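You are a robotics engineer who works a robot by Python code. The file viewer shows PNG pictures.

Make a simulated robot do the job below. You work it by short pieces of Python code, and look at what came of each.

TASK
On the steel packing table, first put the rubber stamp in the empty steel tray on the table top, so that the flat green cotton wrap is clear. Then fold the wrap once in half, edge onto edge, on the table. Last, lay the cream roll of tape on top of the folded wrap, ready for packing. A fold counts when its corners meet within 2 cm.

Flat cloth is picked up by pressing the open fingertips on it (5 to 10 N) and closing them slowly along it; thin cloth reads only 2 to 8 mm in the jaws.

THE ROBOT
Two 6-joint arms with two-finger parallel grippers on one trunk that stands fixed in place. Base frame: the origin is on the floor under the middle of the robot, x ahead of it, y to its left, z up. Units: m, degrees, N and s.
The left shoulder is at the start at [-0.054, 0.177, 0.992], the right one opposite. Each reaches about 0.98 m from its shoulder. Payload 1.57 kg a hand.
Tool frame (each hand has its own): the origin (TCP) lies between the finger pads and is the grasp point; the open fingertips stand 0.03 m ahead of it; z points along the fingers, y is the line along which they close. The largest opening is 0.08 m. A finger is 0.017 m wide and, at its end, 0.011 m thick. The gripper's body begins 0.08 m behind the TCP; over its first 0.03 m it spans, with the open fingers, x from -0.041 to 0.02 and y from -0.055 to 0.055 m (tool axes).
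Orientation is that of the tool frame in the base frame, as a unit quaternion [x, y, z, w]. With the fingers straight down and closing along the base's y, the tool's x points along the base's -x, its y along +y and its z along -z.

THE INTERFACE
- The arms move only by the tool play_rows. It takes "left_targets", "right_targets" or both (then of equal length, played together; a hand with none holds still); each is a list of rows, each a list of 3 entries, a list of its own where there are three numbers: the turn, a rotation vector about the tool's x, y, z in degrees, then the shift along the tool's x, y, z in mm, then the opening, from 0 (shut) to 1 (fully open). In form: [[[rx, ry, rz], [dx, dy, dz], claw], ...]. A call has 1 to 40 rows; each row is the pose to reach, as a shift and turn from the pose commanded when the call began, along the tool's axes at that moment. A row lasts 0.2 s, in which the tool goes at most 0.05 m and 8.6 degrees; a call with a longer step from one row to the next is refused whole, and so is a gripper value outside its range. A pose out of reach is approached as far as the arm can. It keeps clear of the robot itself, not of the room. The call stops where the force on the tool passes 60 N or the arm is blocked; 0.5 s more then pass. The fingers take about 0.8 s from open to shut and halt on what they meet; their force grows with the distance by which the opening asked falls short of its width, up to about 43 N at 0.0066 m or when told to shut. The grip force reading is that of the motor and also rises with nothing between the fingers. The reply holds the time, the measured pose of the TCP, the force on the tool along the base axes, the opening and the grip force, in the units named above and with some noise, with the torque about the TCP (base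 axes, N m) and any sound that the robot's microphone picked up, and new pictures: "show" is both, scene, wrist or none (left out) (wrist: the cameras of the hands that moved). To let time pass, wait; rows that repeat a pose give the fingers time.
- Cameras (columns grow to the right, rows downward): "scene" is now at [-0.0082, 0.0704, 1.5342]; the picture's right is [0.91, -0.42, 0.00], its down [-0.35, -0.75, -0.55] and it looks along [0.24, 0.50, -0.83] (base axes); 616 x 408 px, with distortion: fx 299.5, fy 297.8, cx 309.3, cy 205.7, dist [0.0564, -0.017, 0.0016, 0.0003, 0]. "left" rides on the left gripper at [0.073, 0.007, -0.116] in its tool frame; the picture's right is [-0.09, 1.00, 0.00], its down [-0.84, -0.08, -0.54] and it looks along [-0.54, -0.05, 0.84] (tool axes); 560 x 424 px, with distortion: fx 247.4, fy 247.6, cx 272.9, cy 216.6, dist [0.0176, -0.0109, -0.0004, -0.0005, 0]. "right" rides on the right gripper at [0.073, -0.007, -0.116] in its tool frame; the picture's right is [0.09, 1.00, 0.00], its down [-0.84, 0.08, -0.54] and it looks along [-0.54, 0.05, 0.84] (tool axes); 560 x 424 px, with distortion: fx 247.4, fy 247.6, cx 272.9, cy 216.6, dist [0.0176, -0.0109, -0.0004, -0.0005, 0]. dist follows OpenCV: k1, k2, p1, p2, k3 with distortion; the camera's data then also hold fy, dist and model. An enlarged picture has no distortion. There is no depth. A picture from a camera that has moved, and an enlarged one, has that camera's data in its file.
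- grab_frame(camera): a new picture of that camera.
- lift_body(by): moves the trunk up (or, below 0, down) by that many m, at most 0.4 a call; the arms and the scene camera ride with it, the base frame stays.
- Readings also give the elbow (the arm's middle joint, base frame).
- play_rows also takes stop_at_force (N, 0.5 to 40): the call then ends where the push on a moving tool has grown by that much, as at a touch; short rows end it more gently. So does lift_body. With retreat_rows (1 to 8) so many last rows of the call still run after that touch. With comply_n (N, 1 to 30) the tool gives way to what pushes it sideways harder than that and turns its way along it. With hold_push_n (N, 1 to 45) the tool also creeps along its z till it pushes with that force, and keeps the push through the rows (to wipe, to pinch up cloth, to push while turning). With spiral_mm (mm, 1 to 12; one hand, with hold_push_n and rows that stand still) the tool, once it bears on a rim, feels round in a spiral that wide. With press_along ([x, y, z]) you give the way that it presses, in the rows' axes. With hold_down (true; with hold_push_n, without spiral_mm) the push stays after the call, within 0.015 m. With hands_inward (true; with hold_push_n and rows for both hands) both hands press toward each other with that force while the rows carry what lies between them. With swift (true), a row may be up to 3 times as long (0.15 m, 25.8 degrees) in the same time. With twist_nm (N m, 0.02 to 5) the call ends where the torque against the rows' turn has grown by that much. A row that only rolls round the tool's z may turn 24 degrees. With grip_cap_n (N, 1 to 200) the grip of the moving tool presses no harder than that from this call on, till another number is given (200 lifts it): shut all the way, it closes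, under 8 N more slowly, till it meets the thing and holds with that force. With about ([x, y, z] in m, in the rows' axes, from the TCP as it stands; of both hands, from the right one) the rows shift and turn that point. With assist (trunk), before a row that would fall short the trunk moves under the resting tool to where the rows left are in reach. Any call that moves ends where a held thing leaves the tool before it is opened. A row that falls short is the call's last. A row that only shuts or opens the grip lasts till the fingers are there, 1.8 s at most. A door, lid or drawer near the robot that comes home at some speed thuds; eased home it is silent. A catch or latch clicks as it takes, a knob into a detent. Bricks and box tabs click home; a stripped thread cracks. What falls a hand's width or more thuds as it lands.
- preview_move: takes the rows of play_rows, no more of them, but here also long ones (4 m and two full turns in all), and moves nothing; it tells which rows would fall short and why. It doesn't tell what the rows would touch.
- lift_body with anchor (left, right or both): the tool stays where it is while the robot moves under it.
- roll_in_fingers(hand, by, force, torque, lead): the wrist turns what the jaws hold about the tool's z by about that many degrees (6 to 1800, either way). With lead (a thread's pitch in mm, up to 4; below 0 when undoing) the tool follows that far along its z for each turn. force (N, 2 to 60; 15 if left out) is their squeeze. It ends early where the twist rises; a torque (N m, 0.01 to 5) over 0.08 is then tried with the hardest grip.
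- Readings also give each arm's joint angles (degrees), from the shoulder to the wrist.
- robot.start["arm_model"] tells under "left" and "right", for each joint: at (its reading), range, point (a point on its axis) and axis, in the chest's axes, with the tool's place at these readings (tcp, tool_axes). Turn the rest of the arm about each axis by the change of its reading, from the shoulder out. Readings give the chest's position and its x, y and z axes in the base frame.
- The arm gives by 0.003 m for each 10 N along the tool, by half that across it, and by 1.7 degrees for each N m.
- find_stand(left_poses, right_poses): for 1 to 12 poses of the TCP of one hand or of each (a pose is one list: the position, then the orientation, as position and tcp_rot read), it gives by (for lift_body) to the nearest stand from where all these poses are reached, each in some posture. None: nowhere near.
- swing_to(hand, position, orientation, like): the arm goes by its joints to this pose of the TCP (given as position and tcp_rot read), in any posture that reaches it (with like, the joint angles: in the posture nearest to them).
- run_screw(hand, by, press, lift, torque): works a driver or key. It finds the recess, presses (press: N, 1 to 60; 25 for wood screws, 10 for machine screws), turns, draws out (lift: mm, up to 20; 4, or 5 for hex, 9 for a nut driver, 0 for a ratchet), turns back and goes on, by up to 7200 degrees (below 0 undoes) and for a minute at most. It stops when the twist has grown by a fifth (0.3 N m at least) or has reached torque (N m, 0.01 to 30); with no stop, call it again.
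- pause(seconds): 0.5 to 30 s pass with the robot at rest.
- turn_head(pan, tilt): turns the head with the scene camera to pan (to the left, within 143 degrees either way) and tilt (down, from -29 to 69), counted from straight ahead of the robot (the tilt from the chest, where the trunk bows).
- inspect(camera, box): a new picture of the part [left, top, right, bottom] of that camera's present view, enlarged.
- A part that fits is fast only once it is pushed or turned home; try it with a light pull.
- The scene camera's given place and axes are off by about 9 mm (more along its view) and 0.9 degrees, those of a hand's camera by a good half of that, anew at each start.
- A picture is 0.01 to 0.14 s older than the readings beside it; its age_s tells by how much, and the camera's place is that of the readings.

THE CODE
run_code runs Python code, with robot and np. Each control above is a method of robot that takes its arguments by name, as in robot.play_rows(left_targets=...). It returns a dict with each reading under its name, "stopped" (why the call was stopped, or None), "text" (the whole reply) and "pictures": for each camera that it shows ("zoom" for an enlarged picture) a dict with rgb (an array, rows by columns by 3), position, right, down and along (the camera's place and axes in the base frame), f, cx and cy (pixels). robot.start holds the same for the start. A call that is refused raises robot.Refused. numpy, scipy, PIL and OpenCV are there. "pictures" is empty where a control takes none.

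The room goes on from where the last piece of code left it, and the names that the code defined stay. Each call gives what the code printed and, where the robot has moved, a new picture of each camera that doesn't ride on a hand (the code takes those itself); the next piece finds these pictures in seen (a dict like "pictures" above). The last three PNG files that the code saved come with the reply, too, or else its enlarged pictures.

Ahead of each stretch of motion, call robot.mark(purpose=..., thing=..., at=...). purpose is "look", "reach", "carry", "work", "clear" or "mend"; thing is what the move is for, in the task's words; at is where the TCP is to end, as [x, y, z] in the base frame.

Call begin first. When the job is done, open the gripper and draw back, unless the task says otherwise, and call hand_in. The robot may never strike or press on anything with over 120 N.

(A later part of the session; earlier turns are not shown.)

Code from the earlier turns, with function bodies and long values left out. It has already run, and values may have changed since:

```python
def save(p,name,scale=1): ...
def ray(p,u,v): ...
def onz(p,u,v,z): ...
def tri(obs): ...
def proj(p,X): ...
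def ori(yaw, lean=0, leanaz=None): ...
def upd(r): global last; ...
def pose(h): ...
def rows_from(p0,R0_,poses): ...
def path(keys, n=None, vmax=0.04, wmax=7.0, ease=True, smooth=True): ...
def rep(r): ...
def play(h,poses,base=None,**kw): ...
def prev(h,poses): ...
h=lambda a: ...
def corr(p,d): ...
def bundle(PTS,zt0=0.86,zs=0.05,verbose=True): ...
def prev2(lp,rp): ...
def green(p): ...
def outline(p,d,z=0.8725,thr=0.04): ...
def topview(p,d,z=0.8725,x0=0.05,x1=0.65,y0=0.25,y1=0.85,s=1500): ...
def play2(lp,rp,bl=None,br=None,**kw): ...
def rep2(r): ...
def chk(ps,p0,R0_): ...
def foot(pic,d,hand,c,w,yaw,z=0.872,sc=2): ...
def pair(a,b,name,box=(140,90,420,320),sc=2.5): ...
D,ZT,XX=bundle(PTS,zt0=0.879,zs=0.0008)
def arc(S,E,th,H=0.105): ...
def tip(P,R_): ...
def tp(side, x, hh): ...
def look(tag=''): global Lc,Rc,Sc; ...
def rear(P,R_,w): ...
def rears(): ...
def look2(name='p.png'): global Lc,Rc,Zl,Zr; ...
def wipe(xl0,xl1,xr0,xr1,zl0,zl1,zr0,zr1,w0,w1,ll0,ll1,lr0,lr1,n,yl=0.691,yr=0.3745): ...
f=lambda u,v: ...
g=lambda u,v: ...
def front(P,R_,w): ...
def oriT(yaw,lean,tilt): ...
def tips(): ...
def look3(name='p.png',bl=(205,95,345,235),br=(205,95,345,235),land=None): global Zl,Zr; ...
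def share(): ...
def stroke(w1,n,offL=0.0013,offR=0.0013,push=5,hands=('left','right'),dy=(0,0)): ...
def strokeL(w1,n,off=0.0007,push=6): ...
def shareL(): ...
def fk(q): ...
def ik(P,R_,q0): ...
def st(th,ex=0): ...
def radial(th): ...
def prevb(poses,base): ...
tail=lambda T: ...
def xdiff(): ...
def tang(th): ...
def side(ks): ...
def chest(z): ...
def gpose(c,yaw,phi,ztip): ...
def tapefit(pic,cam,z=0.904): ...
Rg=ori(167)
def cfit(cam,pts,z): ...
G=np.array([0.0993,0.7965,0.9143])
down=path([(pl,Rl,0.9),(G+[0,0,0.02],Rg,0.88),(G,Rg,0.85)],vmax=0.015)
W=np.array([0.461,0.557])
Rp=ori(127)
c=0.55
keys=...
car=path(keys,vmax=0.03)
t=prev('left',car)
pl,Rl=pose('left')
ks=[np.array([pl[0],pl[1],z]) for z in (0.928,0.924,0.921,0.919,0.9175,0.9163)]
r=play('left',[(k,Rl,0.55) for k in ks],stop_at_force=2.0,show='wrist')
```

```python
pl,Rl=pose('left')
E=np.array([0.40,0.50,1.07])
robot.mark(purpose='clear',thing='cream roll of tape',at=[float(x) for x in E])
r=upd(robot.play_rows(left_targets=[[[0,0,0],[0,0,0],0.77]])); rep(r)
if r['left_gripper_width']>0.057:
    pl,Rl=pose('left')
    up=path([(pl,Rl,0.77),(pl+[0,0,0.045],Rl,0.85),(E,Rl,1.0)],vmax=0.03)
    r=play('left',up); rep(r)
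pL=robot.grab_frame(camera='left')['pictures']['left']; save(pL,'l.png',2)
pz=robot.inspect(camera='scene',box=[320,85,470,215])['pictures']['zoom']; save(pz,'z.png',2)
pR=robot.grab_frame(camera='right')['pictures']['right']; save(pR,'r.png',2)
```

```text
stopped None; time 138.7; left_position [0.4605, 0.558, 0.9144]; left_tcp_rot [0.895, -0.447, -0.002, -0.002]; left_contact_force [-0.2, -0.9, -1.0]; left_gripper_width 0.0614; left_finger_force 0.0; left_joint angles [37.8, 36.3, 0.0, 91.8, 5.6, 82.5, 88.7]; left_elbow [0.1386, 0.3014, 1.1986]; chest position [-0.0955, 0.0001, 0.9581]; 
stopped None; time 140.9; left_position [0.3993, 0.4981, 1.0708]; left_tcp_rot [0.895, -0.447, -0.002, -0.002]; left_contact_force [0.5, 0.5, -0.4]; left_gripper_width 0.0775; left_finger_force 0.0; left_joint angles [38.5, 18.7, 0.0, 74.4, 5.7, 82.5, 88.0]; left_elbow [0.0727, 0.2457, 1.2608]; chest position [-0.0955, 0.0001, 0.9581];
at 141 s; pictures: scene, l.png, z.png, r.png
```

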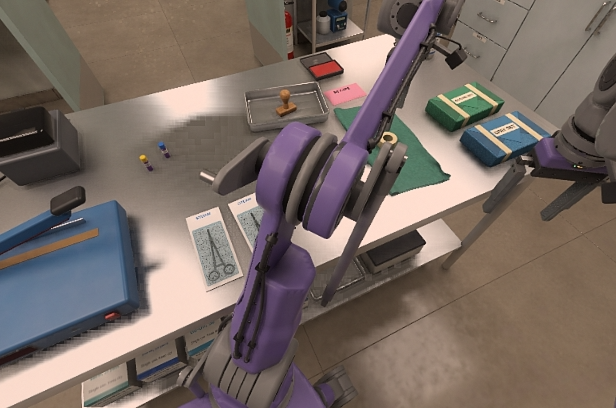

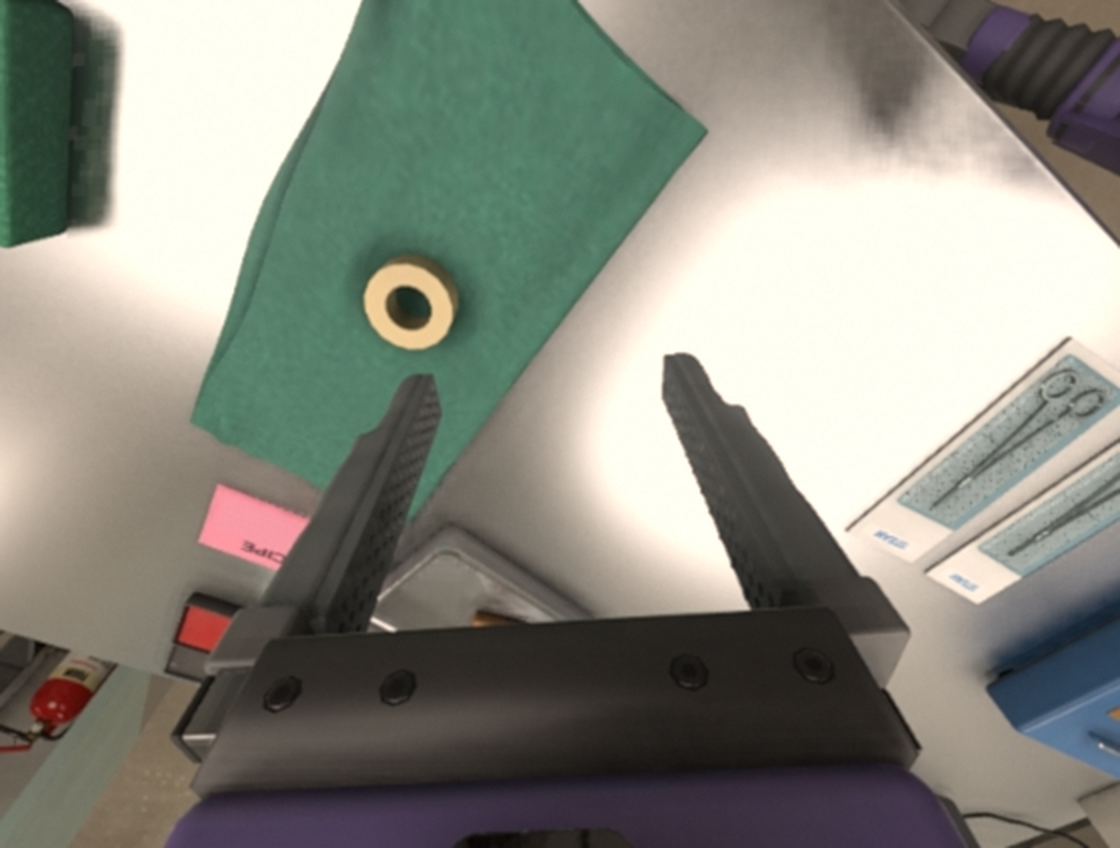

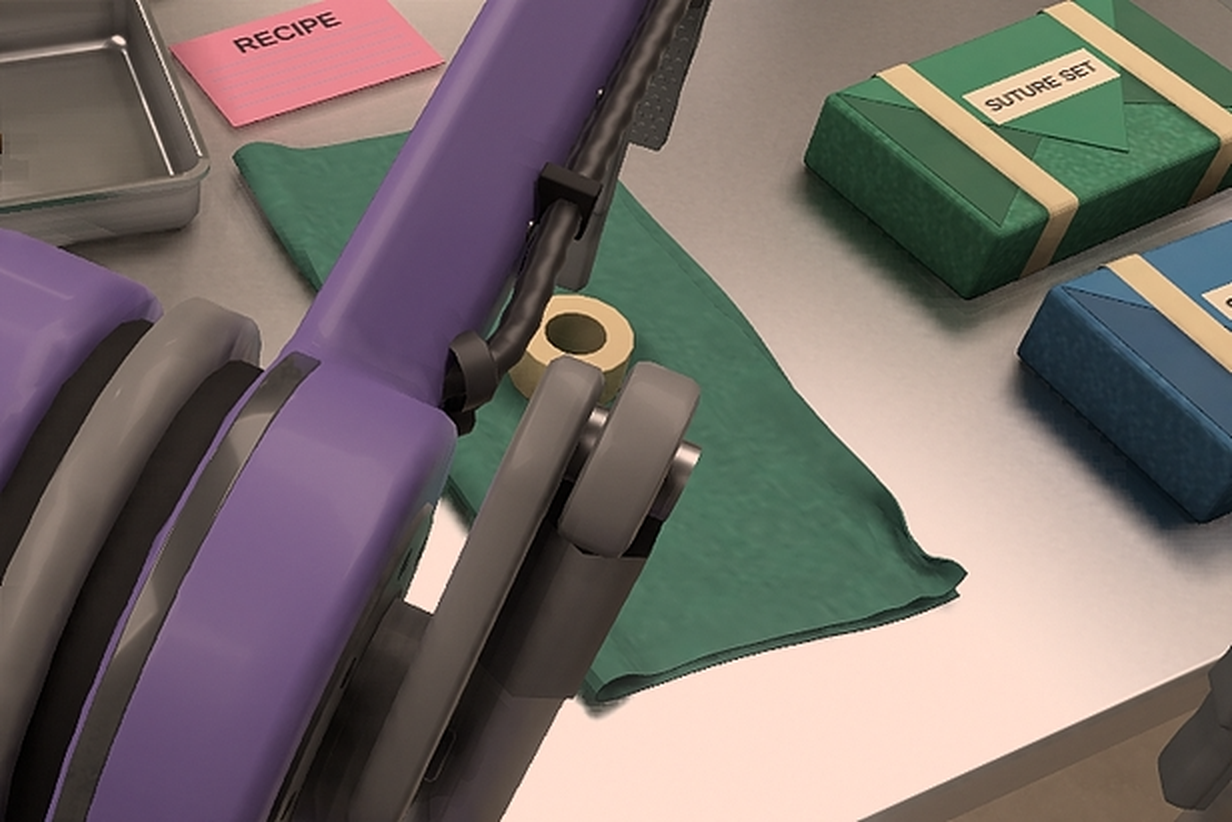

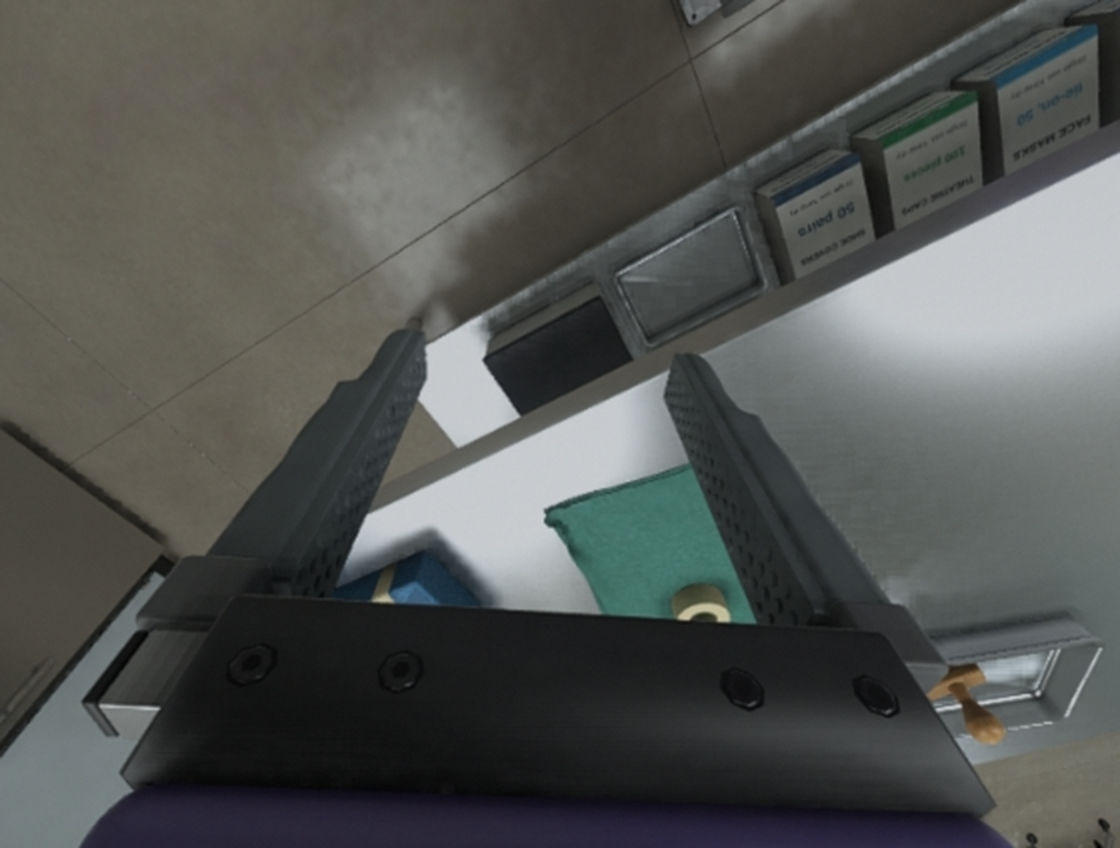

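```python
za=robot.inspect(camera='scene',box=[425,160,470,190])['pictures']['zoom']; save(za,'za.png',2)
zb=robot.inspect(camera='right',box=[255,238,305,276])['pictures']['zoom']; save(zb,'zb.png',2)
zc=robot.inspect(camera='left',box=[70,120,200,240])['pictures']['zoom']; save(zc,'zc.png',2)
cL=corr(pL,D['l']); print('tape',onz(cL,*h((409,308)),0.906).round(3))
```

```text
tape [0.461 0.556 0.906]
at 141 s; pictures: za.png, zb.png, zc.png
```

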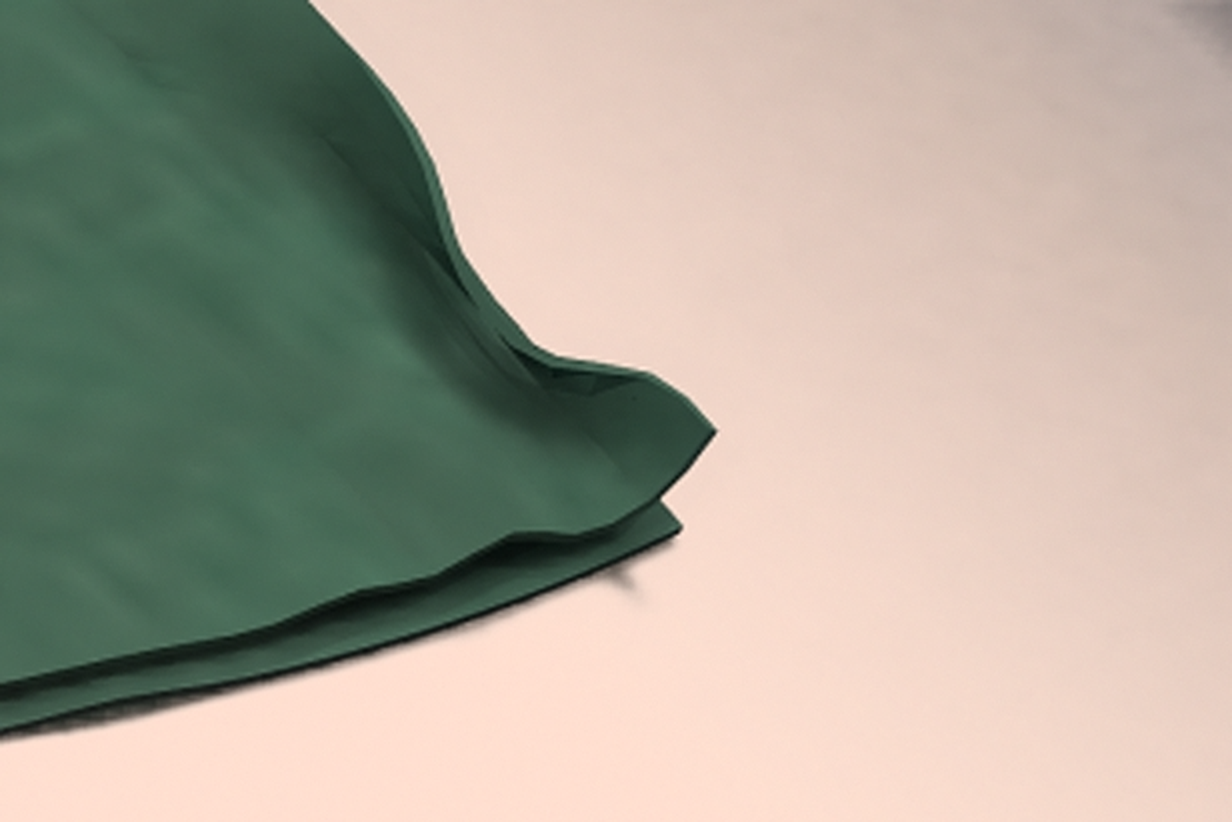

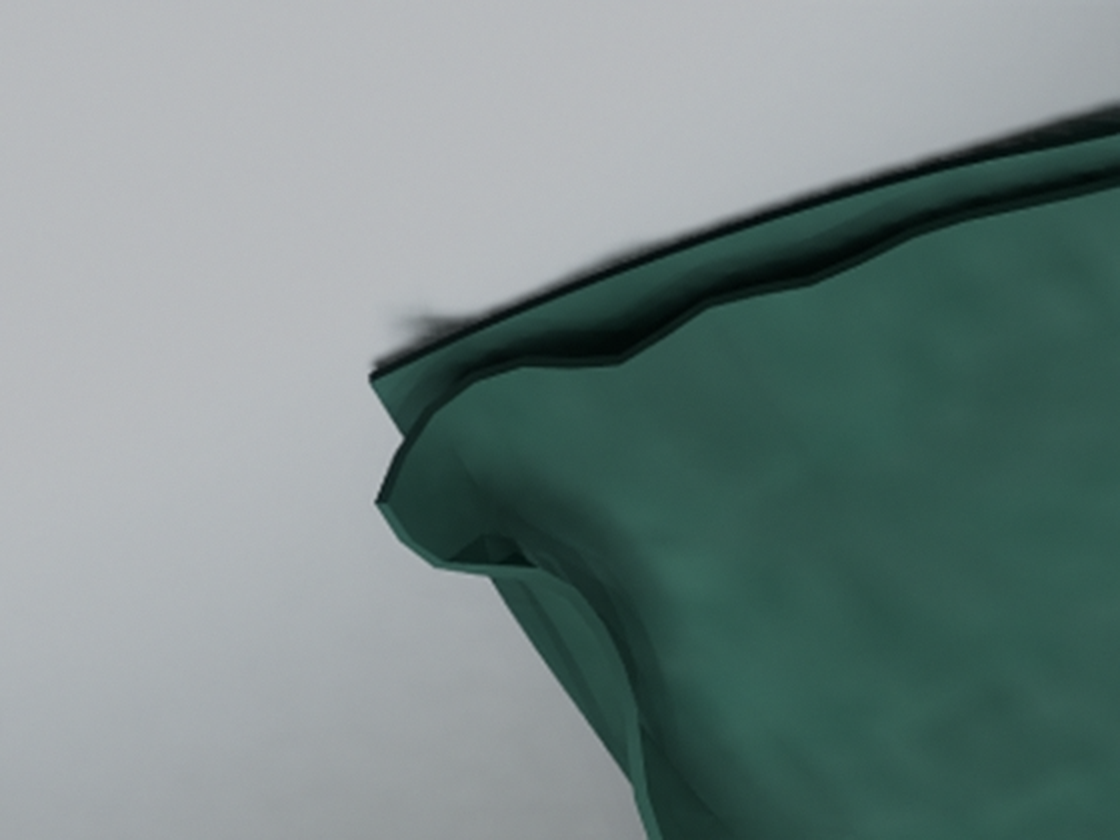

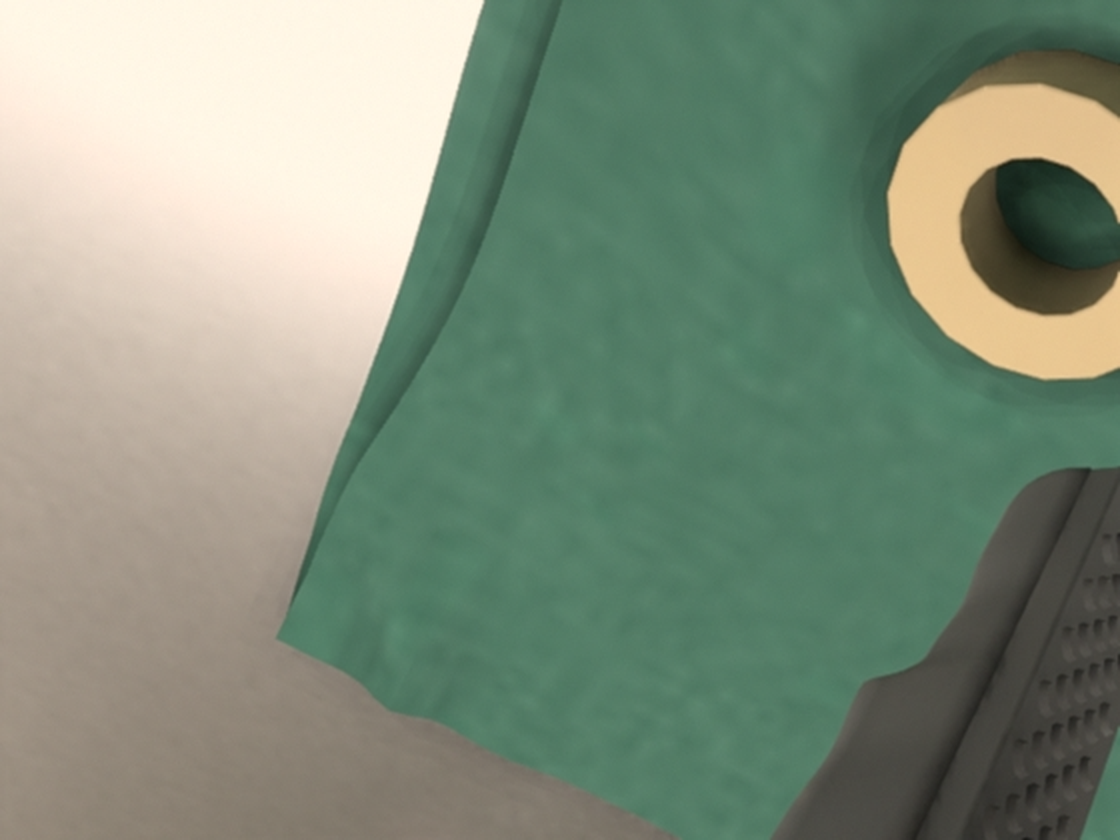

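```python
ca=corr(za,D['s']); cb=corr(zb,D['r'])
def tri2(a,ua,b,ub):
    o1=np.array(a['position']);d1=onz(a,*h(ua),0.88)-o1;o2=np.array(b['position']);d2=onz(b,*h(ub),0.88)-o2
    s=np.linalg.lstsq(np.c_[d1,-d2],o2-o1,rcond=None)[0];p1,p2=o1+d1*s[0],o2+d2*s[1];return (p1+p2)/2,np.linalg.norm(p1-p2)
t_,e1=tri2(ca,(717,431),cb,(376,502)); b_,e2=tri2(ca,(682,529),cb,(370,377))
print(t_.round(4),b_.round(4),e1,e2,'gap mm',1000*np.linalg.norm(t_-b_))
```

```text
[0.5354 0.3751 0.8934] [0.5346 0.3726 0.8817] 0.0015355420048004784 0.001511794495658735 gap mm 11.957162725350466
at 141 s; pictures: none, as the robot has not moved
```

Request:
hand_in()

```text
Handed in.
```

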